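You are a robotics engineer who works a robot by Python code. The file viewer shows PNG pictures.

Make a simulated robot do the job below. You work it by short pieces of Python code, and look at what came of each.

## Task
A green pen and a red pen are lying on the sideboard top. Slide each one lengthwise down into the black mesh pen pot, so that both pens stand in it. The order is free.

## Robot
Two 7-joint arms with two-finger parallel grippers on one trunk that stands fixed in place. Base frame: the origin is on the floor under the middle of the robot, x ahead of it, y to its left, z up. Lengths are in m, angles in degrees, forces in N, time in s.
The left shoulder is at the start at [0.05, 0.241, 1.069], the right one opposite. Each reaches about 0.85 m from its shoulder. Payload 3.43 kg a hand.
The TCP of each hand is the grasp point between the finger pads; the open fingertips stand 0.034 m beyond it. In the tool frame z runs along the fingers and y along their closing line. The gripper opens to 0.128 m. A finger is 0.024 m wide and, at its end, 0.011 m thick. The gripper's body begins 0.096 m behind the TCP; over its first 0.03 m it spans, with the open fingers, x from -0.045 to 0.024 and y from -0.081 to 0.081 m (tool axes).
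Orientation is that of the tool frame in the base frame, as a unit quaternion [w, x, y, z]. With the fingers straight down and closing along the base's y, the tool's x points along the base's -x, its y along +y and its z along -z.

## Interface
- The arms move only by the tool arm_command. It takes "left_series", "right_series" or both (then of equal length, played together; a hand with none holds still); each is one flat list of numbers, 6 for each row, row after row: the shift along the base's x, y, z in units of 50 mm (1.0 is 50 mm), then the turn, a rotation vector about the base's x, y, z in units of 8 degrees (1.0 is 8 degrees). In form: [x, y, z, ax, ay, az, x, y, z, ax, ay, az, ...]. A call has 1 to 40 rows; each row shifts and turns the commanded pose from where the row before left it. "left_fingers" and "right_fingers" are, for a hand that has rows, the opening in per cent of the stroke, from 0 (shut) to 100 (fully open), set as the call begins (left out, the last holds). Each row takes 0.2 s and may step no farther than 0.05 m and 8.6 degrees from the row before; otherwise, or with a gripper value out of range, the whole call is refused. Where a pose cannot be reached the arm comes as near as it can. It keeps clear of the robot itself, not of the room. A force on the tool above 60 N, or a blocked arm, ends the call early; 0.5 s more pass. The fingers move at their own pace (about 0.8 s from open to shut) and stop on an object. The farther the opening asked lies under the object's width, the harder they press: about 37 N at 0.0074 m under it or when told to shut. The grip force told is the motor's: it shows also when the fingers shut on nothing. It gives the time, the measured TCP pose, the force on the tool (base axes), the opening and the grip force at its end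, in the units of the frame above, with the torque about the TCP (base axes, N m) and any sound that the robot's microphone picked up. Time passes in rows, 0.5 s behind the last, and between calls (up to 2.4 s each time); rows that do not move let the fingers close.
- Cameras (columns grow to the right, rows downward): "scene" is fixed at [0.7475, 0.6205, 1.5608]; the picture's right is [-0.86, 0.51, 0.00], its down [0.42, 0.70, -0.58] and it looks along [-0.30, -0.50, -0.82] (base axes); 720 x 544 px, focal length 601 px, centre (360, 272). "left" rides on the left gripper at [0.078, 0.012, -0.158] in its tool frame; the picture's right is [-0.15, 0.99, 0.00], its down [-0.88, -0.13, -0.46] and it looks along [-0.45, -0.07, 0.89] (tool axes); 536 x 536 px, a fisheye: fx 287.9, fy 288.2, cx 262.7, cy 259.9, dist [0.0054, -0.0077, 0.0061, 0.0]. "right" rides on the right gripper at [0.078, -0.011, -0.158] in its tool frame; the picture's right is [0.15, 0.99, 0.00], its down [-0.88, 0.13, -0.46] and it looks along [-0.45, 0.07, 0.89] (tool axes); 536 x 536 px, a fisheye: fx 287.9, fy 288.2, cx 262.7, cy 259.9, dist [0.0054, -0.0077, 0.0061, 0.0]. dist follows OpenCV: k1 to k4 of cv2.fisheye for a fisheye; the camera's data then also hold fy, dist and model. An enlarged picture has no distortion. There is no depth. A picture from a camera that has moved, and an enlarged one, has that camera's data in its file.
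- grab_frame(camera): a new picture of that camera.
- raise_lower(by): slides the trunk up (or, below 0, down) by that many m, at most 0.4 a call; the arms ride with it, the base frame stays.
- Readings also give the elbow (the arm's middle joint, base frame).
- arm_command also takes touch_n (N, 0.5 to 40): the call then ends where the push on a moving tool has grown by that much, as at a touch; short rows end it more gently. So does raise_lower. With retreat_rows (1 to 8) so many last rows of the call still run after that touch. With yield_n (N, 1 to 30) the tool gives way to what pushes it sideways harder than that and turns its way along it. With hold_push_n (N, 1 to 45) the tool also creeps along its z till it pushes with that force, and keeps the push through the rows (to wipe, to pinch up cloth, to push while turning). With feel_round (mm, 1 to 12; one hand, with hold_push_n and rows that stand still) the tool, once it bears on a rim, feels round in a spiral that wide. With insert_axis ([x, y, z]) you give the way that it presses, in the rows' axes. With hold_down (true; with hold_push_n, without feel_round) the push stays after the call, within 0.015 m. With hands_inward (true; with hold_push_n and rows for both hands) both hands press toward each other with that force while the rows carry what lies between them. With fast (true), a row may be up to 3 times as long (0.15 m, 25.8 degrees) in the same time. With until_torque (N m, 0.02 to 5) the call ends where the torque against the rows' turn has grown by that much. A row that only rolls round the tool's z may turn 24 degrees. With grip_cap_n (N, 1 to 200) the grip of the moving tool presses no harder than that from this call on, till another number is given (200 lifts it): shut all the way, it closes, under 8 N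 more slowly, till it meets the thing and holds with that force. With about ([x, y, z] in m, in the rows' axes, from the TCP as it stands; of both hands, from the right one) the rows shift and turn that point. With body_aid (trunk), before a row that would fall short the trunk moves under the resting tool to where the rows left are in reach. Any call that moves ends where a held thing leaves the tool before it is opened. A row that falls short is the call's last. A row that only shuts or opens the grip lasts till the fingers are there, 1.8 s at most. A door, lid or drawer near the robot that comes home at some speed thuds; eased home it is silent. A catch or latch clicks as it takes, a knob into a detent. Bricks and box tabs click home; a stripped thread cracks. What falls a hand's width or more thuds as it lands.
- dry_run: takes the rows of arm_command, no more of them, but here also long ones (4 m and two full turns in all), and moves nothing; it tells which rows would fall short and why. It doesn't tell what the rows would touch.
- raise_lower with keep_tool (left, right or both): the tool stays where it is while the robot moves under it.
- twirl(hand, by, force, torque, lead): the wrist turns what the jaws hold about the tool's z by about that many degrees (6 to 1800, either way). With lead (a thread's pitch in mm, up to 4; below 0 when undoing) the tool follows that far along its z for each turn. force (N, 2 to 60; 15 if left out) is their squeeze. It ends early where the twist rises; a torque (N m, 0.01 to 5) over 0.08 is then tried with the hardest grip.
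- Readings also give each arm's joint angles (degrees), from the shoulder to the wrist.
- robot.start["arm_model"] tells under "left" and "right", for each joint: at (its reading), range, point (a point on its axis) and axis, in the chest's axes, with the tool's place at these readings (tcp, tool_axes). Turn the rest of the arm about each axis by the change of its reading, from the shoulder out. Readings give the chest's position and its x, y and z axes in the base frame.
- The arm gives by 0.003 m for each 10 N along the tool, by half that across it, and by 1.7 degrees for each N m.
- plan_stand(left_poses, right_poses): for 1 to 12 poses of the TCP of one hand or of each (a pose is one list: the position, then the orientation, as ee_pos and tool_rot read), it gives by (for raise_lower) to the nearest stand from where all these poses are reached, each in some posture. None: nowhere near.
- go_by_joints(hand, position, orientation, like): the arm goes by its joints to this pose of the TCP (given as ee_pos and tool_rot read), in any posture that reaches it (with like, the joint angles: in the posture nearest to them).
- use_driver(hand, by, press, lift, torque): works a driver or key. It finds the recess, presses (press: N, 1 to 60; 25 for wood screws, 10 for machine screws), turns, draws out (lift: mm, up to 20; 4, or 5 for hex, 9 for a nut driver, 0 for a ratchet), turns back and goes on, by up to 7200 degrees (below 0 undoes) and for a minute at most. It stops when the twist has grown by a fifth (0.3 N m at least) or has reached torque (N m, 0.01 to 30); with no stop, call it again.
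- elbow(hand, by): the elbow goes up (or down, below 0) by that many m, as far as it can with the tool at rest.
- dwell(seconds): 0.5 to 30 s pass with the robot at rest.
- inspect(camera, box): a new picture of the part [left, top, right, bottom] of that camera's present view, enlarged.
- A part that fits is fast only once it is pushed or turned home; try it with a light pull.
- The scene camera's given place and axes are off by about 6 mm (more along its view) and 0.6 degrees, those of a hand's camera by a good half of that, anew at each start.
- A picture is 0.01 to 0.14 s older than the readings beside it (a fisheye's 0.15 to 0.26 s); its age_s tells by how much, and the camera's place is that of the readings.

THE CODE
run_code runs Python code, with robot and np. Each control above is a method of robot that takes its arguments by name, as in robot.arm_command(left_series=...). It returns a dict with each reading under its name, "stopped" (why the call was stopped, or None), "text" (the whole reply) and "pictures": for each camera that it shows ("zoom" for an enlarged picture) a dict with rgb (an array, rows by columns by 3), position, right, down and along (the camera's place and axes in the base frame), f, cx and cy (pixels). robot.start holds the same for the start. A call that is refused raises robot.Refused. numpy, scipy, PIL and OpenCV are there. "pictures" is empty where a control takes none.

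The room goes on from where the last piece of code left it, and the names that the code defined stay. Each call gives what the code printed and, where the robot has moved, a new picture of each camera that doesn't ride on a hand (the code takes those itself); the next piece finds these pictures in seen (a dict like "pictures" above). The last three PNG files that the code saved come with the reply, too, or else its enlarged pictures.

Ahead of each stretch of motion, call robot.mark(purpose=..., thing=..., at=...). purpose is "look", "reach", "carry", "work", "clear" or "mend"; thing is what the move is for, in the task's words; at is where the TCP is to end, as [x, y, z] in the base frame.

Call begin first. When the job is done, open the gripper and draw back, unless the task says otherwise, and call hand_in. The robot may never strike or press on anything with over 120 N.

Request:
begin()

```text
The code runs in /workdir/runs/start0.
time: 0.0
left_ee_pos: [0.409, 0.4137, 1.0219]
left_tool_rot: [-0.001, -0.001, 1.0, 0.001]
left_ft_force: [0.2, 1.0, 0.5]
left_wrist_torque: [-0.03, -0.04, -0.03]
left_width: 0.1282
left_gripper_force: 0.1
left_joint angles: [-18.6, 121.9, 29.6, 95.5, 120.7, -94.1, 20.1]
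left_elbow: [0.1228, 0.5014, 1.2261]
right_ee_pos: [0.4396, 0.0121, 1.0906]
right_tool_rot: [0.0, 0.0, 1.0, 0.001]
right_ft_force: [-0.6, -0.6, -0.4]
right_wrist_torque: [0.02, 0.03, -0.01]
right_width: 0.1279
right_gripper_force: 0.0
right_joint angles: [112.8, 2.6, -72.3, 66.6, -74.8, 115.2, -109.0]
right_elbow: [0.3343, -0.2383, 1.1945]
trunk travel left (down, up): [-0.24, 0.161]
chest position: [-0.0, -0.001, 1.0692]
chest axes: [[1.0, 0.0, 0.0], [0.0, 1.0, 0.0], [0.0, 0.0, 1.0]]
at 0 s; pictures: scene
```

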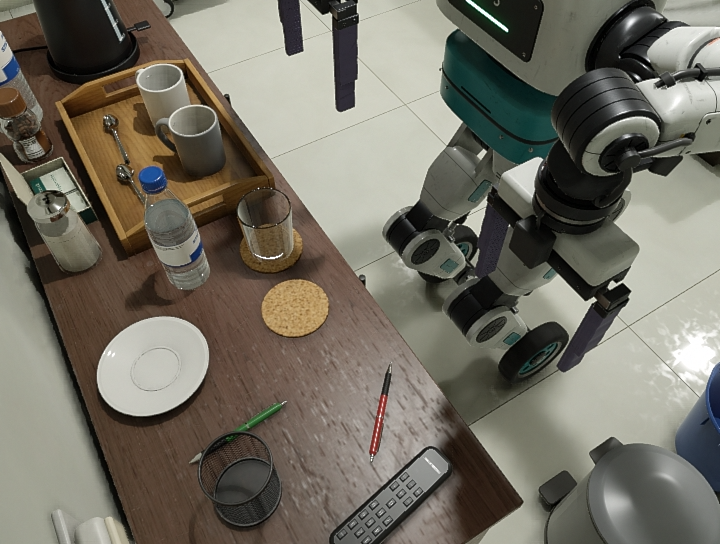

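```python
from PIL import Image
print(robot.start.keys())
print(robot.start['arm_model'])
s=robot.start['pictures']['scene']
print({k:v for k,v in s.items() if k!='rgb'})
z=robot.inspect(camera='scene',box=[160,350,460,544])
Z0=z['pictures']['zoom']
print(z['text'], {k:v for k,v in Z0.items() if k!='rgb'}, Z0['rgb'].shape)
Image.fromarray(Z0['rgb']).save('z.png')
L0=robot.grab_frame(camera='left')['pictures']['left']
R0=robot.grab_frame(camera='right')['pictures']['right']
print({k:v for k,v in L0.items() if k!='rgb'})
print({k:v for k,v in R0.items() if k!='rgb'})
Image.fromarray(L0['rgb']).save('l.png')
Image.fromarray(R0['rgb']).save('r.png')
```

```text
dict_keys(['stopped', 'text', 'time', 'left_ee_pos', 'left_tool_rot', 'left_ft_force', 'left_wrist_torque', 'left_width', 'left_gripper_force', 'left_joint angles', 'left_elbow', 'right_ee_pos', 'right_tool_rot', 'right_ft_force', 'right_wrist_torque', 'right_width', 'right_gripper_force', 'right_joint angles', 'right_elbow', 'trunk travel left (down, up)', 'chest position', 'chest axes', 'pictures', 'arm_model'])
{'left': {'at': [-18.59, 121.92, 29.57, 95.48, 120.75, -94.07, 20.05], 'range': [[-66.0, 170.0], [-23.0, 147.0], [-147.0, 147.0], [2.0, 144.0], [-164.0, 164.0], [-115.0, 115.0], [-172.0, 172.0]], 'point': [[0.05, 0.1768, 0.0], [0.05, 0.2412, 0.0], [0.0657, 0.3201, 0.0466], [0.1214, 0.4991, 0.1577], [0.2166, 0.4827, 0.1748], [0.4078, 0.4132, 0.1893], [0.4079, 0.4132, 0.1343]], 'axis': [[0.0, -1.0, 0.0], [0.9478, 0.0, -0.3189], [-0.1686, -0.8488, -0.5011], [0.2323, 0.4599, -0.8571], [-0.9374, 0.3408, -0.0712], [-0.3417, -0.9398, -0.0004], [-0.0004, -0.0003, 1.0]], 'slides': [False, False, False, False, False, False, False], 'tcp': [0.4079, 0.4133, -0.0467], 'tool_axes': [[-1.0, -0.0013, -0.0004], [-0.0013, 1.0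, 0.0003], [0.0004, 0.0003, -1.0]]}, 'right': {'at': [112.79, 2.63, -72.31, 66.62, -74.79, 115.16, -108.99], 'range': [[-66.0, 170.0], [-23.0, 147.0], [-147.0, 147.0], [2.0, 144.0], [-164.0, 164.0], [-115.0, 115.0], [-172.0, 172.0]], 'point': [[0.05, -0.1767, 0.0], [0.05, -0.2411, 0.0], [0.1356, -0.2454, 0.036], [0.3339, -0.2363, 0.1259], [0.3797, -0.1626, 0.1716], [0.4398, 0.0119, 0.2585], [0.4398, 0.012, 0.2035]], 'axis': [[0.0, -1.0, 0.0], [0.3874, 0.0, -0.9219], [0.921, -0.0458, 0.387], [-0.3819, -0.3035, 0.8729], [0.2944, 0.8554, 0.4262], [-0.9456, 0.3254, 0.0001], [0.0003, 0.0011, -1.0]], 'slides': [False, False, False, False, False, False, False], 'tcp': [0.4399, 0.0122, 0.0225], 'tool_axes': [[-1.0, 0.0, -0.0003], [0.0, 1.0, 0.0011], [0.0003, 0.0011, -1.0]]}}
{'position': array([0.7475, 0.6205, 1.5608]), 'right': array([-0.8582,  0.5133,  0.    ]), 'down': array([ 0.4186,  0.6999, -0.5787]), 'along': array([-0.297 , -0.4966, -0.8156]), 'f': 601.4, 'cx': 360.0, 'cy': 272.0, 'age_s': 0.064}
2.40 times; it has an f, cx and cy of its own {'position': array([0.7475, 0.6205, 1.5608]), 'right': array([-0.8582,  0.5133,  0.    ]), 'down': array([ 0.4186,  0.6999, -0.5787]), 'along': array([-0.297 , -0.4966, -0.8156]), 'f': 1443.3, 'cx': 480.0, 'cy': -108.8, 'age_s': 0.064} (544, 720, 3)
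{'position': array([0.3281, 0.4251, 1.1802]), 'right': array([1.445e-01, 9.895e-01, 4.000e-04]), 'down': array([ 0.8805, -0.1288,  0.4561]), 'along': array([ 0.4513, -0.0657, -0.8899]), 'f': 287.9, 'cx': 262.7, 'cy': 259.9, 'fy': 288.2, 'dist': array([ 0.0054, -0.0077,  0.0061,  0.    ]), 'model': 'fisheye', 'age_s': 0.208}
{'position': array([3.6210e-01, 1.1000e-03, 1.2494e+00]), 'right': array([-1.461e-01,  9.892e-01, -5.000e-04]), 'down': array([0.8804, 0.1303, 0.4561]), 'along': array([ 0.4512,  0.0661, -0.89  ]), 'f': 287.9, 'cx': 262.7, 'cy': 259.9, 'fy': 288.2, 'dist': array([ 0.0054, -0.0077,  0.0061,  0.    ]), 'model': 'fisheye', 'age_s': 0.176}
at 0 s; pictures: z.png, l.png, r.png
```

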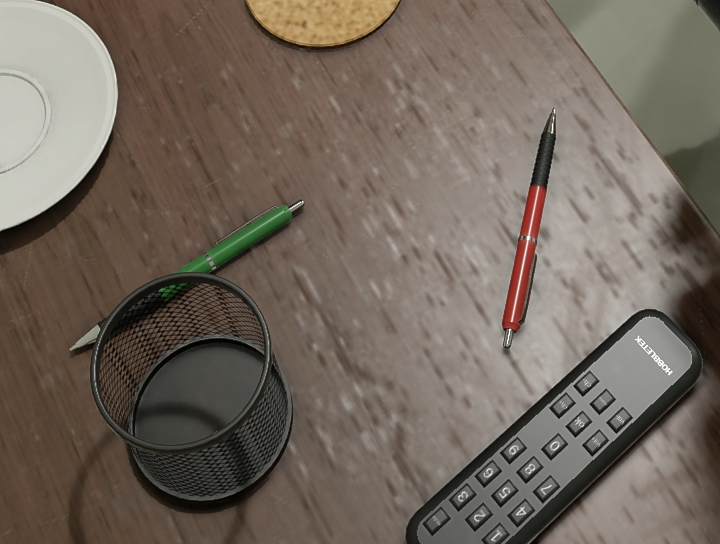

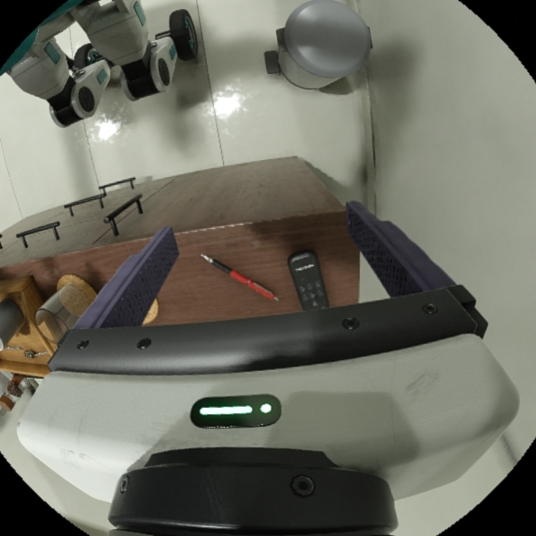

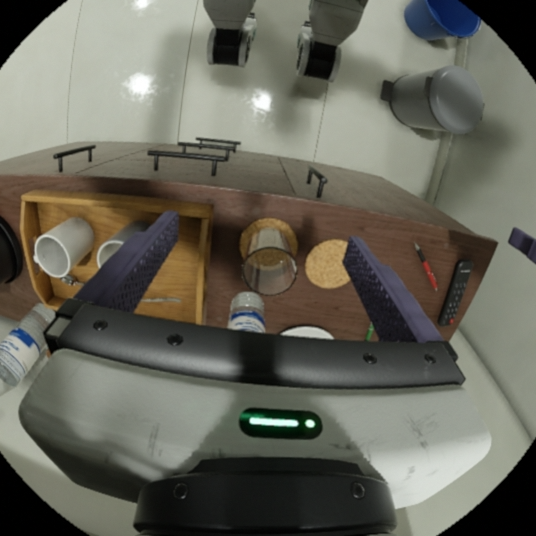

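```python
def zoom(cam,box,name):
    z=robot.inspect(camera=cam,box=box)['pictures']['zoom']
    Image.fromarray(z['rgb']).save(name)
    print(name,{k:v for k,v in z.items() if k!='rgb'}, z['rgb'].shape)
    return z
ZL=zoom('left',[190,225,290,325],'a.png')
ZR=zoom('right',[385,225,470,310],'b.png')
ZS=zoom('scene',[305,355,455,470],'c.png')
```

```text
a.png {'position': array([0.3281, 0.4251, 1.1802]), 'right': array([1.445e-01, 9.895e-01, 4.000e-04]), 'down': array([ 0.8805, -0.1288,  0.4561]), 'along': array([ 0.4513, -0.0657, -0.8899]), 'f': 1490.9, 'cx': 391.4, 'cy': 185.5, 'age_s': 0.208} (536, 536, 3)
b.png {'position': array([3.6210e-01, 1.1000e-03, 1.2494e+00]), 'right': array([-1.461e-01,  9.892e-01, -5.000e-04]), 'down': array([0.8804, 0.1303, 0.4561]), 'along': array([ 0.4512,  0.0661, -0.89  ]), 'f': 1232.9, 'cx': -557.9, 'cy': 227.2, 'age_s': 0.176} (536, 536, 3)
c.png {'position': array([0.7475, 0.6205, 1.5608]), 'right': array([-0.8582,  0.5133,  0.    ]), 'down': array([ 0.4186,  0.6999, -0.5787]), 'along': array([-0.297 , -0.4966, -0.8156]), 'f': 2844.8, 'cx': 265.4, 'cy': -392.6, 'age_s': 0.064} (544, 720, 3)
at 0 s; pictures: a.png, b.png, c.png
```

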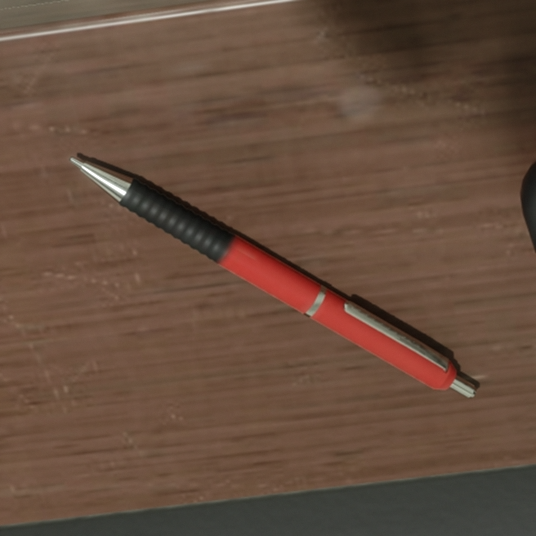

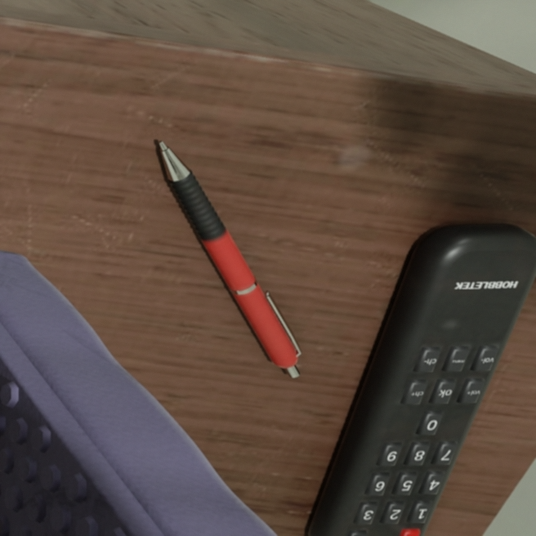

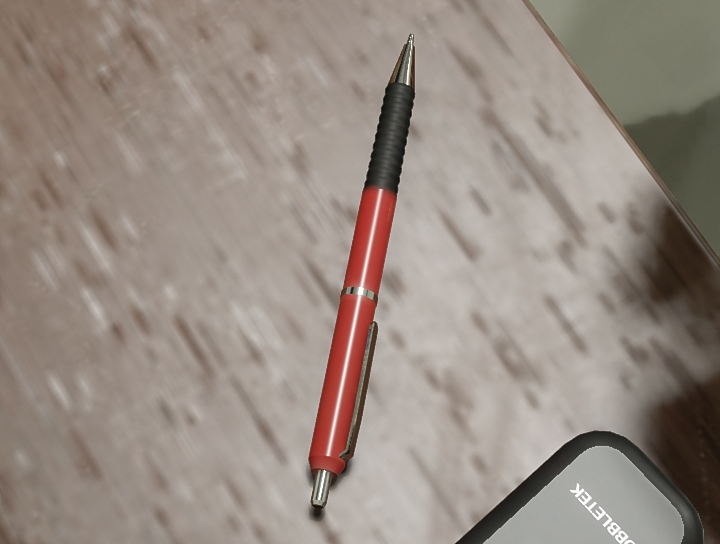

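```python
import cv2
from scipy.spatial.transform import Rotation as Rot
np.set_printoptions(precision=4,suppress=True)
def ray(c,u,v):
    if c.get('model')=='fisheye':
        K=np.array([[c['f'],0,c['cx']],[0,c['fy'],c['cy']],[0,0,1]])
        x,y=cv2.fisheye.undistortPoints(np.array([[[u,v]]],float),K,np.array(c['dist']))[0,0]
    else:
        x=(u-c['cx'])/c['f'];y=(v-c['cy'])/c['f']
    d=np.array(c['right'])*x+np.array(c['down'])*y+np.array(c['along'])
    return np.array(c['position']),d/np.linalg.norm(d)
def proj(c,p):
    q=np.array(p)-c['position']
    x,y,z=q@c['right'],q@c['down'],q@c['along']
    if c.get('model')=='fisheye':
        r=np.hypot(x,y);t=np.arctan2(r,z);k=c['dist'];td=t*(1+k[0]*t**2+k[1]*t**4+k[2]*t**6+k[3]*t**8)
        return np.array([c['cx']+c['f']*td*x/r,c['cy']+c['fy']*td*y/r]).T
    return np.array([c['cx']+c['f']*x/z,c['cy']+c['f']*y/z]).T
def tri(*rs):
    A=np.zeros((3,3));b=np.zeros(3)
    for o,d in rs:
        M=np.eye(3)-np.outer(d,d);A+=M;b+=M@o
    p=np.linalg.solve(A,b)
    return p,np.array([np.linalg.norm(np.cross(p-o,d)) for o,d in rs])
def onz(c,u,v,z):
    o,d=ray(c,u,v);return o+d*(z-o[2])/d[2]
for n,a,b,c in [('tip',(71,158),(160,142),(412,34)),('ring',(315,304),(247,289),(359,292)),('end',(474,393),(296,376),(317,505))]:
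    print(n,tri(ray(ZL,*a),ray(ZR,*b),ray(ZS,*c)),tri(ray(ZL,*a),ray(ZR,*b)),tri(ray(ZL,*a),ray(ZS,*c)))
ZP=zoom('scene',[155,390,335,535],'a.png')
ZR2=zoom('right',[340,290,410,360],'b.png')
```

```text
tip (array([0.5083, 0.3092, 0.7945]), array([0.007 , 0.0051, 0.0028])) (array([0.5054, 0.3081, 0.7994]), array([0.0055, 0.0055])) (array([0.5071, 0.3039, 0.7815]), array([0.0012, 0.0012]))
ring (array([0.5658, 0.3707, 0.797 ]), array([0.0066, 0.0053, 0.0022])) (array([0.5626, 0.3692, 0.8014]), array([0.0056, 0.0056])) (array([0.5654, 0.3672, 0.7857]), array([0.0006, 0.0006]))
end (array([0.6069, 0.4146, 0.7932]), array([0.006 , 0.0048, 0.002 ])) (array([0.6032, 0.4123, 0.798 ]), array([0.0049, 0.0049])) (array([0.6071, 0.4121, 0.7834]), array([0.0009, 0.0009]))
a.png {'position': array([0.7475, 0.6205, 1.5608]), 'right': array([-0.8582,  0.5133,  0.    ]), 'down': array([ 0.4186,  0.6999, -0.5787]), 'along': array([-0.297 , -0.4966, -0.8156]), 'f': 2256.2, 'cx': 791.4, 'cy': -442.7, 'age_s': 0.064} (544, 720, 3)
b.png {'position': array([0.3621, 0.0011, 1.2494]), 'right': array([-0.1461,  0.9892, -0.0005]), 'down': array([0.8804, 0.1303, 0.4561]), 'along': array([ 0.4512,  0.0661, -0.89  ]), 'f': 1719.3, 'cx': -475.0, 'cy': -167.5, 'age_s': 0.176} (536, 536, 3)
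at 0 s; pictures: a.png, b.png
```

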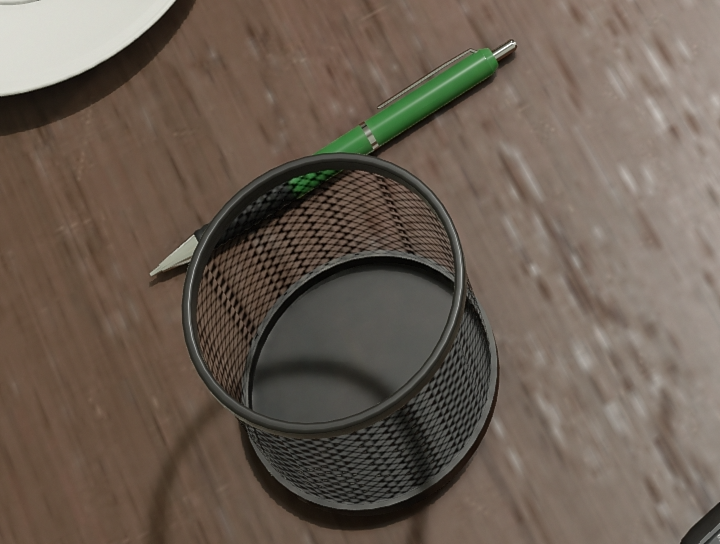

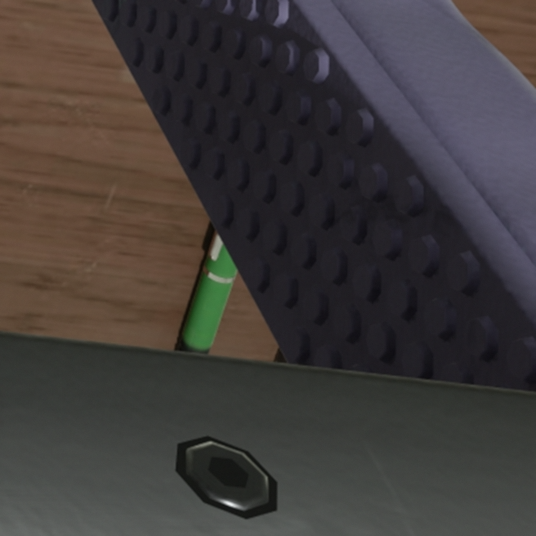

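```python
print(tri(ray(ZP,369,135),ray(ZR2,218,278)))
for zz in (0.785,0.795):
  print(zz)
  for n,p in [('tip',(151,275)),('ring',(369,135)),('end',(515,44))]:
    print(n,onz(ZP,*p,zz))
  for n,p in [('rtip',(412,34)),('ring',(359,292)),('end',(317,505))]:
    print(n,onz(ZS,*p,zz))
from scipy.optimize import least_squares
def circ(P):
    P=np.array(P)[:,:2]
    A=np.c_[2*P,np.ones(len(P))];b=(P**2).sum(1);x=np.linalg.lstsq(A,b,rcond=None)[0]
    r=np.sqrt(x[2]+x[0]**2+x[1]**2);return x[:2],r,np.abs(np.linalg.norm(P-x[:2],axis=1)-r).max()
rim=[(183,310),(196,250),(240,190),(300,159),(350,153),(410,172),(450,216),(467,280),(448,350),(400,407),(350,431),(300,436),(240,415),(200,370)]
base=[(498,365),(485,425),(440,480),(400,502),(355,510),(300,497),(262,463),(490,325)]
for zz in (0.79,0.793): print('base',zz,circ([onz(ZP,*p,zz) for p in base]))
for zz in (0.87,0.88,0.89,0.90): print('rim',zz,circ([onz(ZP,*p,zz) for p in rim]))
S0=robot.start['pictures']['scene']
for n,p in [('corner',(523,503)),('edge',(360,283)),('edge2',(160,10)),('back',(130,540)),('back',(30,260)),('plate',(153,367)),('plateR',(208,350)),('plateB',(160,415)),('bottle',(188,275)),('glass',(270,250)),('coaster',(295,308)),('remote',(440,455)),('remote',(345,540))]:
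    print(n,onz(S0,*p,0.79))
```

```text
(array([0.7247, 0.2929, 0.7978]), array([0.0004, 0.0004]))
0.785
tip [0.8094 0.2948 0.785 ]
ring [0.724  0.2877 0.785 ]
end [0.6637 0.2835 0.785 ]
rtip [0.5081 0.3065 0.785 ]
ring [0.5651 0.3676 0.785 ]
end [0.6072 0.4134 0.785 ]
0.795
tip [0.8086 0.299  0.795 ]
ring [0.7243 0.2919 0.795 ]
end [0.6648 0.2879 0.795 ]
rtip [0.5112 0.3106 0.795 ]
ring [0.5675 0.3709 0.795 ]
end [0.609  0.4161 0.795 ]
base 0.79 (array([0.7589, 0.3659]), np.float64(0.042442163280134636), np.float64(0.0002884935174146813))
base 0.793 (array([0.7589, 0.3669]), np.float64(0.04227697582575459), np.float64(0.0002873706832738007))
rim 0.87 (array([0.7584, 0.362 ]), np.float64(0.04298353788543372), np.float64(0.0007189021421963315))
rim 0.88 (array([0.7583, 0.3657]), np.float64(0.04236130948524667), np.float64(0.0007084953364423288))
rim 0.89 (array([0.7581, 0.3695]), np.float64(0.04173908108504801), np.float64(0.0006980885306731438))
rim 0.9 (array([0.758 , 0.3732]), np.float64(0.04111685268485273), np.float64(0.0006876817249071854))
corner [0.4736 0.5547 0.79  ]
edge [0.4776 0.1691 0.79  ]
edge2 [ 0.4822 -0.7094  0.79  ]
back [0.9039 0.3469 0.79  ]
back [ 0.9062 -0.139   0.79  ]
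plate [0.8023 0.1423 0.79  ]
plateR [0.7252 0.157  0.79  ]
plateB [0.8186 0.2155 0.79  ]
bottle [0.7009 0.0179 0.79  ]
glass [0.5691 0.0393 0.79  ]
coaster [0.5851 0.158  0.79  ]
remote [0.5269 0.4531 0.79  ]
remote [0.6836 0.4787 0.79  ]
at 0 s; pictures: none, as the robot has not moved
```

```python
FL1=zoom('left',[125,205,215,295],'a.png')
FL2=zoom('left',[320,180,410,270],'b.png')
FS1=zoom('scene',[520,300,640,390],'c.png')
def R_of(q): return Rot.from_quat([q[1],q[2],q[3],q[0]])
def q_of(R):
    q=R.as_quat();return [float(q[3]),float(q[0]),float(q[1]),float(q[2])]
st=robot.start
pL=np.array(st['left_ee_pos']);RL=R_of(st['left_tool_rot'])
pR=np.array(st['right_ee_pos']);RR=R_of(st['right_tool_rot'])
for sx in (-1,1):
  for sy in (-1,1):
    p=pL+RL.apply([sx*0.012,sy*0.064,0.034])
    print(sx,sy,proj(FL1,p),proj(FL2,p),proj(FS1,p),proj(S0,p),proj(S0,pR+RR.apply([sx*0.012,sy*0.064,0.034])))
for p in [(372,130),(374,190),(370,80)]: print('wall',onz(L0,*p,0))
```

```text
a.png {'position': array([0.3281, 0.4251, 1.1802]), 'right': array([0.1445, 0.9895, 0.0004]), 'down': array([ 0.8805, -0.1288,  0.4561]), 'along': array([ 0.4513, -0.0657, -0.8899]), 'f': 1498.4, 'cx': 786.2, 'cy': 325.2, 'age_s': 0.208} (536, 536, 3)
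b.png {'position': array([0.3281, 0.4251, 1.1802]), 'right': array([0.1445, 0.9895, 0.0004]), 'down': array([ 0.8805, -0.1288,  0.4561]), 'along': array([ 0.4513, -0.0657, -0.8899]), 'f': 1426.5, 'cx': -288.1, 'cy': 463.8, 'age_s': 0.208} (536, 536, 3)
c.png {'position': array([0.7475, 0.6205, 1.5608]), 'right': array([-0.8582,  0.5133,  0.    ]), 'down': array([ 0.4186,  0.6999, -0.5787]), 'along': array([-0.297 , -0.4966, -0.8156]), 'f': 3608.3, 'cx': -960.0, 'cy': -166.0, 'age_s': 0.064} (544, 720, 3)
-1 -1 [366.1289 351.1164] [-688.0142  488.4728] [-230.8875 -137.5531] [481.5221 276.7413] [294.1879  53.575 ]
-1 1 [1254.5682  233.4596] [157.7938 376.4617] [216.7919 372.8582] [556.1374 361.8122] [340.0938 105.3856]
1 -1 [318.6883 199.9279] [-733.1784  344.539 ] [-133.0746 -189.5082] [497.8247 268.0819] [309.4886  48.2372]
1 1 [1253.681    69.1636] [156.9491 220.0494] [319.3484 310.0965] [573.2306 351.3516] [356.2299  99.1336]
wall [0.3953 0.8725 0.    ]
wall [0.6579 0.8685 0.    ]
wall [0.1813 0.8855 0.    ]
at 0 s; pictures: a.png, b.png, c.png
```

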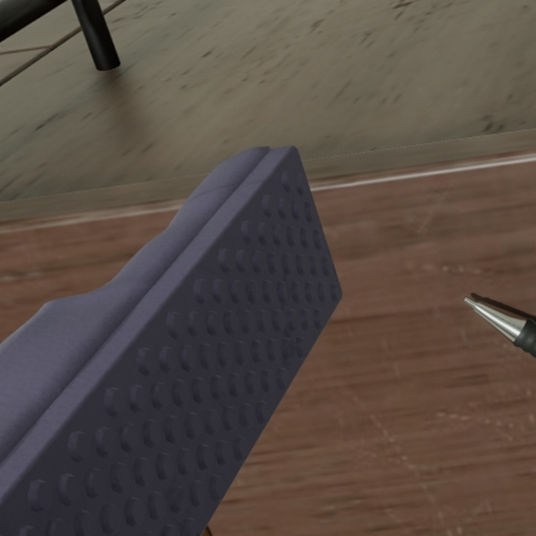

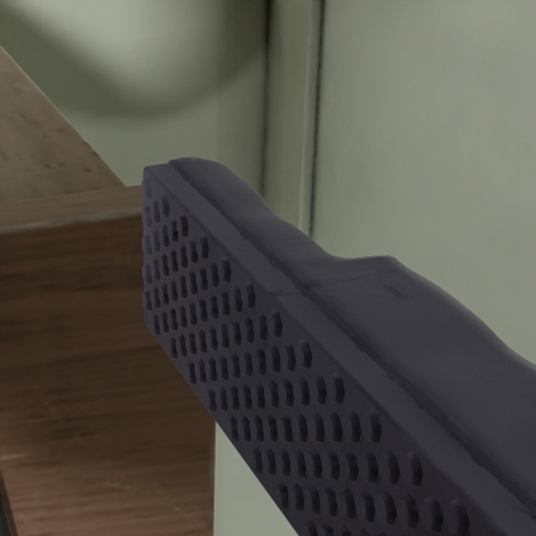

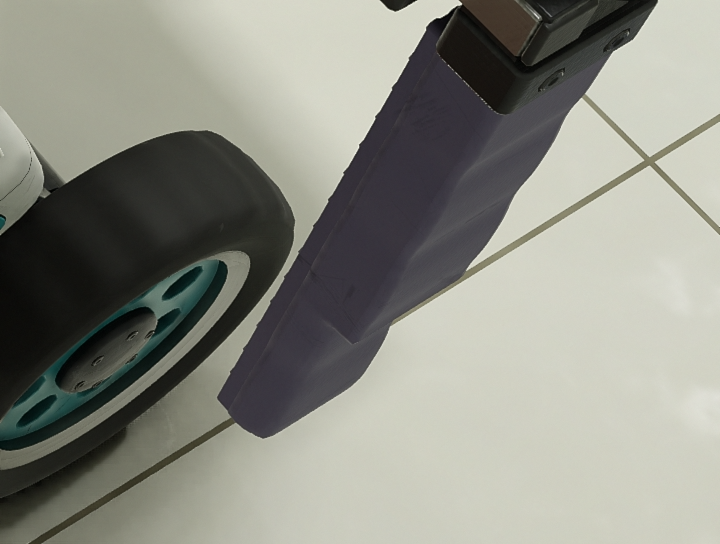

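```python
FR1=zoom('right',[130,185,220,275],'a.png')
FR2=zoom('right',[310,210,400,300],'b.png')
FS2=zoom('scene',[265,30,385,120],'c.png')
for sx in (-1,1):
  for sy in (-1,1):
    p=pR+RR.apply([sx*0.012,sy*0.064,0.034])
    print(sx,sy,proj(FR1,p),proj(FR2,p),proj(FS2,p))
```

```text
a.png {'position': array([0.3621, 0.0011, 1.2494]), 'right': array([-0.1461,  0.9892, -0.0005]), 'down': array([0.8804, 0.1303, 0.4561]), 'along': array([ 0.4512,  0.0661, -0.89  ]), 'f': 1492.7, 'cx': 759.1, 'cy': 440.0, 'age_s': 0.176} (536, 536, 3)
b.png {'position': array([0.3621, 0.0011, 1.2494]), 'right': array([-0.1461,  0.9892, -0.0005]), 'down': array([0.8804, 0.1303, 0.4561]), 'along': array([ 0.4512,  0.0661, -0.89  ]), 'f': 1504.1, 'cx': -249.6, 'cy': 296.2, 'age_s': 0.176} (536, 536, 3)
c.png {'position': array([0.7475, 0.6205, 1.5608]), 'right': array([-0.8582,  0.5133,  0.    ]), 'down': array([ 0.4186,  0.6999, -0.5787]), 'along': array([-0.297 , -0.4966, -0.8156]), 'f': 3608.3, 'cx': 570.0, 'cy': 1454.0, 'age_s': 0.064} (544, 720, 3)
-1 -1 [291.5186 324.8169] [-720.7524  180.1372] [175.1381 143.4864]
-1 1 [1180.9612  444.8155] [175.483  301.0523] [450.566 454.341]
1 -1 [292.3815 159.0233] [-719.8829   13.0775] [266.9403 111.4601]
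1 1 [1228.5464  291.9563] [223.4317 147.0257] [547.3798 416.8306]
at 0 s; pictures: a.png, b.png, c.png
```

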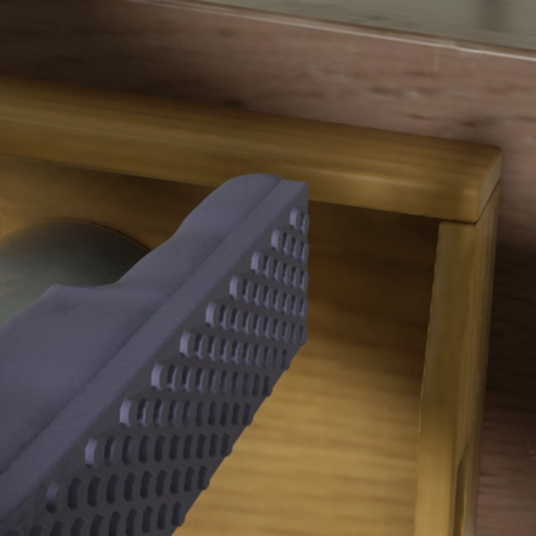

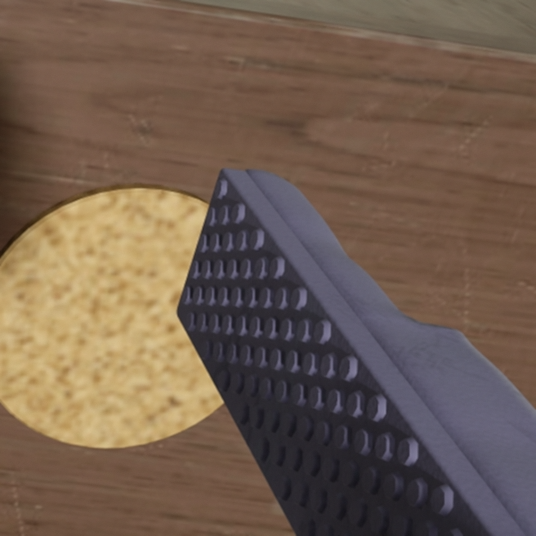

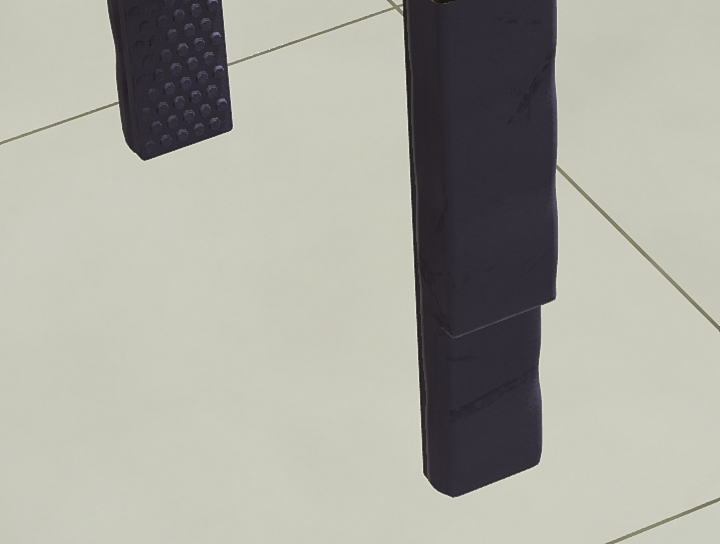

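```python
TL=zoom('left',[260,195,380,315],'d.png')
TR=zoom('right',[415,228,515,328],'e.png')
TS=zoom('scene',[350,410,530,544],'f.png')
```

```text
d.png {'position': array([0.3281, 0.4251, 1.1802]), 'right': array([0.1445, 0.9895, 0.0004]), 'down': array([ 0.8805, -0.1288,  0.4561]), 'along': array([ 0.4513, -0.0657, -0.8899]), 'f': 1194.5, 'cx': 11.1, 'cy': 290.4, 'age_s': 0.208} (536, 536, 3)
e.png {'position': array([0.3621, 0.0011, 1.2494]), 'right': array([-0.1461,  0.9892, -0.0005]), 'down': array([0.8804, 0.1303, 0.4561]), 'along': array([ 0.4512,  0.0661, -0.89  ]), 'f': 830.2, 'cx': -485.7, 'cy': 193.2, 'age_s': 0.176} (536, 536, 3)
f.png {'position': array([0.7475, 0.6205, 1.5608]), 'right': array([-0.8582,  0.5133,  0.    ]), 'down': array([ 0.4186,  0.6999, -0.5787]), 'along': array([-0.297 , -0.4966, -0.8156]), 'f': 2405.5, 'cx': 40.0, 'cy': -544.0, 'age_s': 0.064} (544, 720, 3)
at 0 s; pictures: d.png, e.png, f.png
```

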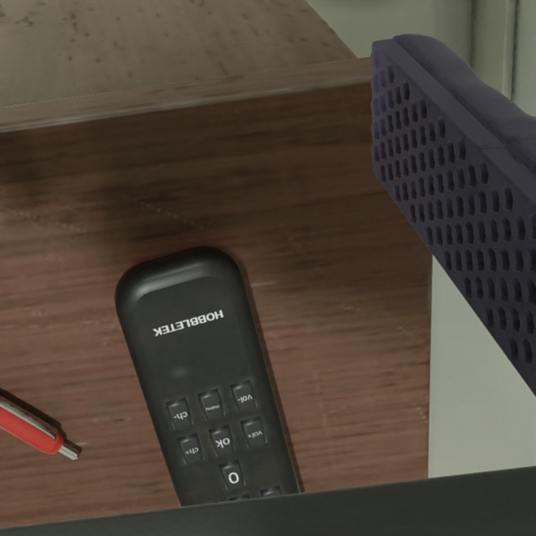

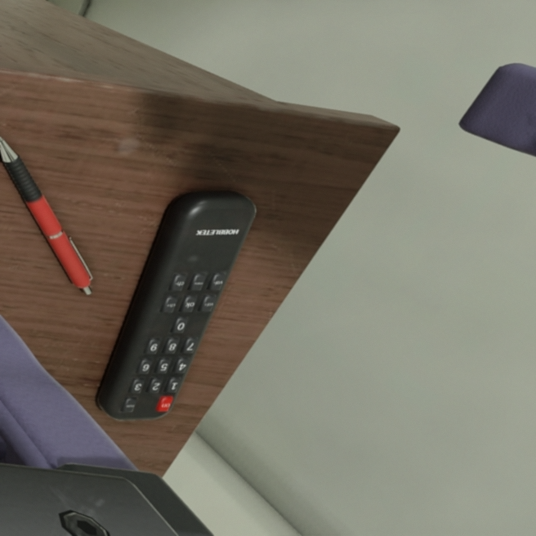

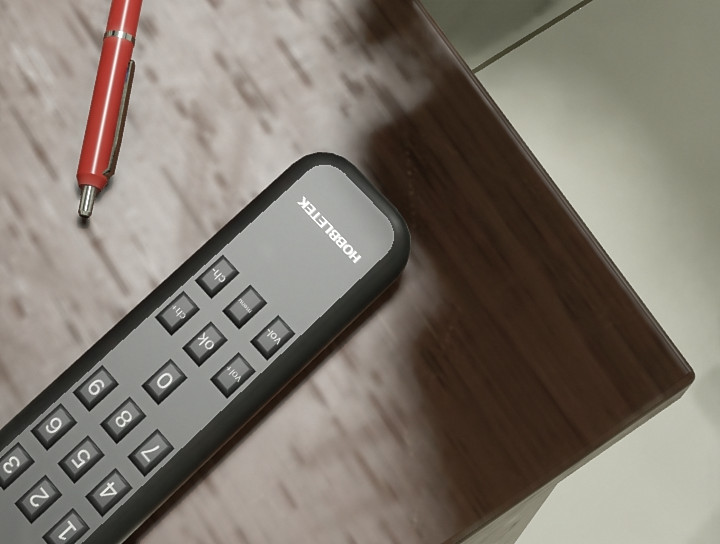

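```python
GL=zoom('left',[130,10,290,170],'g.png')
GR=zoom('right',[220,10,400,190],'h.png')
GS=zoom('scene',[440,220,720,432],'i.png')
print(onz(FS1,649,162,0), proj(GL,onz(FS1,649,162,0)), proj(GR,onz(FS1,649,162,0)))
```

```text
g.png {'position': array([0.3281, 0.4251, 1.1802]), 'right': array([0.1445, 0.9895, 0.0004]), 'down': array([ 0.8805, -0.1288,  0.4561]), 'along': array([ 0.4513, -0.0657, -0.8899]), 'f': 541.7, 'cx': 421.9, 'cy': 711.1, 'age_s': 0.208} (536, 536, 3)
h.png {'position': array([0.3621, 0.0011, 1.2494]), 'right': array([-0.1461,  0.9892, -0.0005]), 'down': array([0.8804, 0.1303, 0.4561]), 'along': array([ 0.4512,  0.0661, -0.89  ]), 'f': 498.6, 'cx': 136.9, 'cy': 660.0, 'age_s': 0.176} (536, 536, 3)
i.png {'position': array([0.7475, 0.6205, 1.5608]), 'right': array([-0.8582,  0.5133,  0.    ]), 'down': array([ 0.4186,  0.6999, -0.5787]), 'along': array([-0.297 , -0.4966, -0.8156]), 'f': 1543.2, 'cx': -203.8, 'cy': 133.4, 'age_s': 0.064} (544, 720, 3)
[-0.406   0.2536  0.    ] [ 216.9771 -151.3092] [ 368.075  -113.4198]
at 0 s; pictures: g.png, h.png, i.png
```

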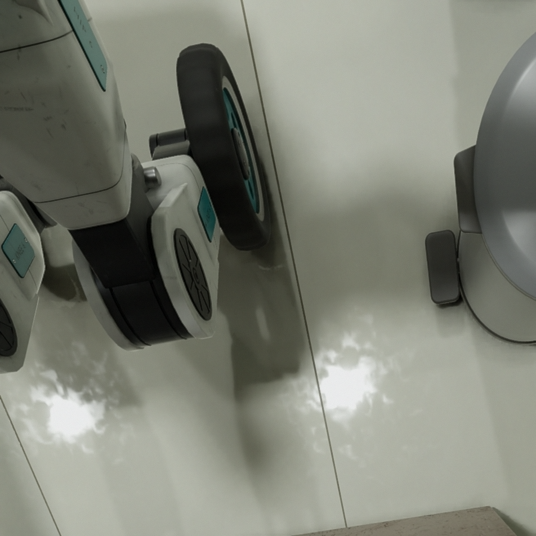

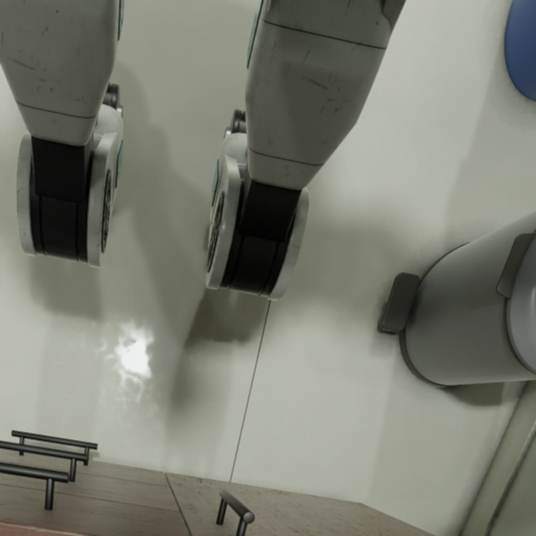

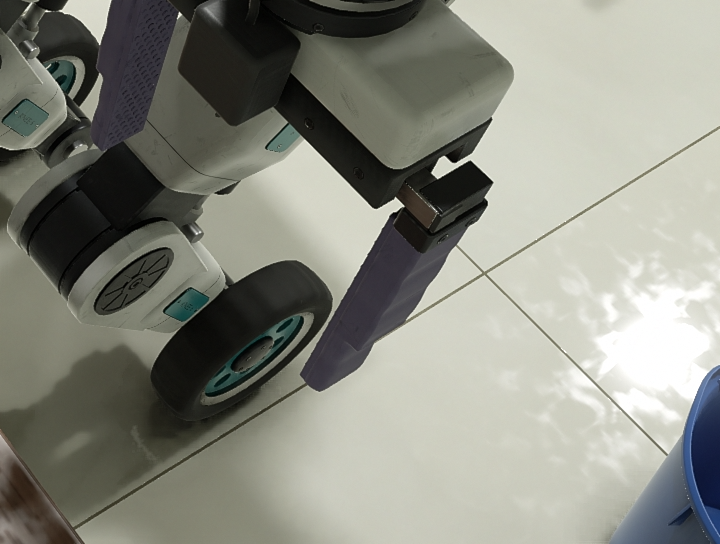

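```python
def corr(c,x):
    # x: 6 params in camera axes
    B=np.array([c['right'],c['down'],c['along']]).T
    B2=B@Rot.from_rotvec(x[3:6]).as_matrix()
    d=dict(c);d['position']=np.array(c['position'])+B@x[:3]
    d['right'],d['down'],d['along']=B2.T
    return d
IDX={'S':0,'L':1,'R':2}
fing=[('L',FL1,pL,RL,0.1282,1,-1,(297,147)),('L',FL1,pL,RL,0.1282,-1,-1,(342,296)),('L',FL2,pL,RL,0.1282,1,1,(145,167)),('L',FL2,pL,RL,0.1282,-1,1,(144,322)),
('S',FS1,pL,RL,0.1282,-1,1,(218,398)),('S',GS,pL,RL,0.1282,-1,-1,(104,152)),('S',GS,pL,RL,0.1282,1,-1,(143,131)),
('R',FR1,pR,RR,0.128,1,-1,(307,183)),('R',FR1,pR,RR,0.128,-1,-1,(307,341)),('R',FR2,pR,RR,0.128,1,1,(222,168)),('R',FR2,pR,RR,0.128,-1,1,(177,314)),
('S',FS2,pR,RR,0.128,-1,-1,(144,160)),('S',FS2,pR,RR,0.128,1,-1,(232,130)),('S',FS2,pR,RR,0.128,-1,1,(423,474))]
ties={'rtip':[('L',ZL,(71,158)),('R',ZR,(160,142)),('S',ZS,(412,34))],
'rring':[('L',ZL,(313,303)),('R',ZR,(248,292)),('S',ZS,(359,295))],
'rend':[('L',ZL,(474,393)),('R',ZR,(296,376)),('S',ZS,(317,505))],
'gring':[('S',ZP,(369,135)),('R',ZR2,(218,279))],
'k0':[('L',TL,(233,477)),('R',TR,(180,326)),('S',TS,(164,380))],
'kok':[('L',TL,(222,443)),('R',TR,(190,304)),('S',TS,(204,342))],
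'k2':[('R',TR,(156,387)),('S',TS,(38,497))],
'corner':[('R',TR,(400,128)),('S',TS,(694,375))]}
floor=[('L',GL,(242,0)),('L',GL,(345,527)),('R',GR,(269,302)),('R',GR,(231,481)),('S',GS,(719,129)),('S',GS,(77,527))]
def BA(verbose=True):
    names=list(ties)
    P0=[tri(*[ray(c,*uv) for _,c,uv in ties[n]])[0] for n in names]
    def res(x):
        X=x[:18].reshape(3,6);hw,dl,dy,ly,lk=x[18:23];P=x[23:].reshape(-1,3);r=[]
        def e(k,c,p,uv,sm):
            o,d=ray(corr(c,X[IDX[k]]),*uv);v=p-o;w=v-(v@d)*d
            return list(w/sm)
        for k,c,p,R,w,sx,sy,uv in fing:
            r+=e(k,c,p+R.apply([sx*(0.012+hw),sy*(w/2+dy),0.034+dl]),uv,0.0012 if k=='S' else 0.0004)
        for n,p in zip(names,P):
            for k,c,uv in ties[n]: r+=e(k,c,p,uv,0.0008)
        for k,c,uv in floor:
            p=onz(corr(c,X[IDX[k]]),*uv,0);r.append((p[1]-ly-lk*p[0])/0.003)
        r+=list(X[0]/np.array([.004,.004,.007,.007,.007,.007]))
        for i in (1,2): r+=list(X[i]/np.array([.003,.003,.004,.005,.005,.005]))
        r+=[hw/0.001,dl/0.001,dy/0.001]
        return np.array(r)
    x0=np.r_[np.zeros(21),0.25,0,np.ravel(P0)]
    s=least_squares(res,x0,x_scale=0.01)
    cov=np.linalg.inv(s.jac.T@s.jac);sd=np.sqrt(np.diag(cov))
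    X=s.x[:18].reshape(3,6);P=dict(zip(names,s.x[23:].reshape(-1,3)))
    if verbose:
        print('cost',2*s.cost,'max',np.abs(s.fun).max());print(X,s.x[18:23])
        for n,d in zip(names,sd[23:].reshape(-1,3)): print(n,P[n],d)
    return X,P
X,P=BA()
```

```text
cost 24.97824253722857 max 2.210135032454504
[[ 0.0034 -0.0004  0.0068  0.0059  0.001   0.0076]
 [ 0.0023  0.0066  0.0015 -0.0038  0.001  -0.0004]
 [-0.0015 -0.0018 -0.0036  0.0026  0.0019  0.0025]] [-0.0004  0.0002  0.0002  0.247  -0.0048]
rtip [0.5074 0.3094 0.8021] [0.0009 0.0008 0.0016]
rring [0.5644 0.3703 0.8055] [0.0009 0.0008 0.0017]
rend [0.6044 0.4131 0.8021] [0.001  0.0009 0.0018]
gring [0.7179 0.2895 0.8036] [0.0011 0.001  0.002 ]
k0 [0.6126 0.4706 0.8153] [0.001  0.0009 0.0019]
kok [0.596  0.4677 0.8156] [0.001  0.0009 0.0018]
k2 [0.6613 0.4791 0.8157] [0.0011 0.0011 0.0021]
corner [0.4702 0.5493 0.7951] [0.0011 0.0012 0.002 ]
at 0 s; pictures: none, as the robot has not moved
```

```python
ZT=0.7965
cP=corr(ZP,X[0])
gtip=onz(cP,151,275,0.802);gend=onz(cP,515,44,0.802)
print(gtip,gend,np.linalg.norm(gtip-gend))
rtip=P['rtip'];rend=P['rend'];print(np.linalg.norm(rtip-rend))
for zz in (0.798,0.80): print('base',zz,circ([onz(cP,*p,zz) for p in base]))
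for zz in (0.88,0.885,0.89,0.895): print('rim',zz,circ([onz(cP,*p,zz) for p in rim]))
cS=corr(ZS,X[0])
print('dia',np.linalg.norm(onz(cS,311,450,0.802)-onz(cS,347,458,0.802)),np.linalg.norm(onz(cS,345,280,0.802)-onz(cS,379,287,0.802)))
UP=np.array([0,0,1.])
def unit(v): v=np.array(v,float);return v/np.linalg.norm(v)
def grasp_R(d,a,xs):
    # d: horizontal way to the end that goes down; a: lean of the fingers toward d; xs=+1: tool x toward d
    d=unit([d[0],d[1],0]);a=np.radians(a)
    z=-np.cos(a)*UP+np.sin(a)*d;x=xs*(np.cos(a)*d+np.sin(a)*UP)
    return Rot.from_matrix(np.array([x,np.cross(z,x),z]).T)
def place_R(az,pitch,cam_up):
    h=np.array([np.cos(np.radians(az)),np.sin(np.radians(az)),0]);p=np.radians(pitch)
    z=np.cos(p)*h-np.sin(p)*UP;x=(np.sin(p)*h+np.cos(p)*UP)*(1 if cam_up else -1)
    return Rot.from_matrix(np.array([x,np.cross(z,x),z]).T)
AM=robot.start['arm_model']['left']
def fk(q,chest=np.array([0,-0.001,1.0692])):
    T=np.eye(3);t=np.zeros(3);pts=[]
    for i in range(7):
        pt=np.array(AM['point'][i]);pts.append(T@pt+t+chest)
        Ri=Rot.from_rotvec(np.array(AM['axis'][i])*np.radians(q[i]-AM['at'][i])).as_matrix()
        t=t+T@(pt-Ri@pt);T=T@Ri
    return T@np.array(AM['tcp'])+t+chest,Rot.from_matrix(T@np.array(AM['tool_axes']).T),np.array(pts)
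lo,hi=np.array(AM['range']).T
def ik(p,R,q0,chest=np.array([0,-0.001,1.0692])):
    def r(q):
        a,b,_=fk(q,chest);return np.r_[(a-p)*1000,(b*R.inv()).as_rotvec()*200,(q-q0)*0.02]
    s=least_squares(r,np.clip(q0,lo+.01,hi-.01),bounds=(lo,hi));return s.x,np.linalg.norm(s.fun[:6])
def rows(p0,R0,poses):
    out=[]
    for p,R in poses:
        out+=list((p-p0)/0.05)+list(np.degrees((R*R0.inv()).as_rotvec())/8);p0,R0=p,R
    return [float(v) for v in out]
def seg(p0,R0,p1,R1,n=None,vmax=0.03,wmax=7):
    rv=(R1*R0.inv()).as_rotvec()
    if n is None: n=int(max(1,np.ceil(np.linalg.norm(p1-p0)/vmax),np.ceil(np.degrees(np.linalg.norm(rv))/wmax)))
    return [(p0+(p1-p0)*i/n,Rot.from_rotvec(rv*i/n)*R0) for i in range(1,n+1)]
POT=np.array([0.752,0.362]);RIM=0.888
dr=unit(rtip-rend);dg=unit(gtip-gend)
Rr=grasp_R(dr,6,1);cr=rend+dr*0.03;pr=cr-Rr.apply([0,0,0.03])
Rp=place_R(20,24,False);pp=np.array([*POT,0.91])+0.025*np.array([.94,.34,0])-Rp.apply([0,0,0.03])
Rg=grasp_R(dg,30,-1);cg=gend+dg*0.03;pg=cg-Rg.apply([0.007,0,0.03])
Rq=place_R(0,42,True);pq=np.array([*POT,0.91])+0.01*np.array([1,0,0])-Rq.apply([0.007,0,0.03])
def sim(keys,q):
    for (pa,Ra),(pb,Rb) in zip(keys[:-1],keys[1:]):
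        m=0
        for p,R in seg(pa,Ra,pb,Rb):
            q,e=ik(p,R,q);m=max(m,e)
        print(pb,np.round(q),round(m,1),'elbow',fk(q)[2][3])
    return q
keys=[(pL,RL),(pr+UP*0.06,Rr),(pr,Rr),(pr+UP*0.1,Rr),(pp+UP*0.12-np.array([.04,.015,0]),Rp),(pp,Rp),(pp-Rp.apply([0,0,0.07]),Rp),(pg-Rg.apply([0,0,0.07]),Rg),(pg,Rg),(pg+UP*0.2,Rg)]
q=sim(keys,np.array(AM['at']))
for sg in (1,-1):
    print(sg);sim([(pg+UP*0.2,Rg),(pg+UP*0.24,Rg*Rot.from_rotvec([0,0,sg*np.pi/2])),(pq+UP*0.14,Rq),(pq,Rq)],q)
print(robot.dry_run(left_series=rows(pL,RL,keys[1:]))['text'])
```

```text
[0.8005 0.2957 0.802 ] [0.6585 0.2856 0.802 ] 0.14233659135165247
0.14204146274599203
base 0.798 (array([0.7519, 0.3625]), np.float64(0.04178454778817363), np.float64(0.000280540509464397))
base 0.8 (array([0.7519, 0.3632]), np.float64(0.04167422186977734), np.float64(0.0002797997837452118))
rim 0.88 (array([0.7514, 0.3603]), np.float64(0.04219817616582162), np.float64(0.0007616816917828881))
rim 0.885 (array([0.7513, 0.3622]), np.float64(0.041885816768013964), np.float64(0.000756043570502879))
rim 0.89 (array([0.7512, 0.3642]), np.float64(0.04157345737021684), np.float64(0.0007504054492386905))
rim 0.895 (array([0.7512, 0.3661]), np.float64(0.04126109797241131), np.float64(0.0007447673279643158))
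dia 0.009888370469272085 0.009651275602254048
[0.586  0.3935 0.892 ] [-66. 147.  40.  46. 134. -84.  47.] 3.0 elbow [0.3001 0.3983 1.1637]
[0.586  0.3935 0.832 ] [-66. 147.  30.  54. 141. -71.  46.] 11.4 elbow [0.2995 0.4008 1.1612]
[0.586  0.3935 0.932 ] [-66. 147.  48.  41. 128. -92.  47.] 7.0 elbow [0.3003 0.3965 1.1661]
[0.7097 0.3461 1.0422] [-48. 146.  36.  89.  51. -47.  97.] 0.0 elbow [0.255  0.4047 1.2348]
[0.7497 0.3611 0.9222] [-66. 147.  38.  78.  35. -41. 109.] 5.4 elbow [0.3    0.3987 1.1632]
[0.6897 0.3393 0.9507] [-57. 143.  37.  96.  34. -52. 111.] 0.0 elbow [0.2729 0.4176 1.1931]
[0.6446 0.2846 0.8921] [-59. 143.  45.  84.  95. -48.  49.] 0.0 elbow [0.2769 0.4142 1.1906]
[0.6795 0.2871 0.8315] [-66. 147.  41.  77.  96. -38.  48.] 11.4 elbow [0.3001 0.3981 1.164 ]
[0.6795 0.2871 1.0315] [-59. 147.  65.  64. 100. -70.  32.] 2.8 elbow [0.2865 0.3938 1.1994]
1
[0.6795 0.2871 1.0715] [-66. 147.  86.  59.  88. -82. -60.] 1.8 elbow [0.298  0.3923 1.1779]
[0.735  0.362  1.0649] [ -66.  138.   76.   61.   88.  -55. -158.] 0.7 elbow [0.2737 0.434  1.1633]
[0.735  0.362  0.9249] [ -66.  139.   48.   69.   90.  -30. -144.] 0.0 elbow [0.2769 0.434  1.1556]
-1
[0.6795 0.2871 1.0715] [-66. 147.  86.  59.  88. -82. 120.] 1.8 elbow [0.298  0.3923 1.1779]
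[0.735  0.362  1.0649] [-47. 147.  27.  59. 147. -35. 172.] 28.1 elbow [0.2566 0.4013 1.2361]
[0.735  0.362  0.9249] [-57. 147.  21.  67. 150. -15. 172.] 26.9 elbow [0.2813 0.403  1.1976]
left hand would fall short: row 2, 3, 5, 8 (row 2: joint 1, 2 at its end (1 is at the shoulder); short by 0.06 m and 0.0 degrees; another posture of the arm reaches the last pose; with body_aid the robot looks for a place from which the rows are in reach)
at 0 s; pictures: scene
```

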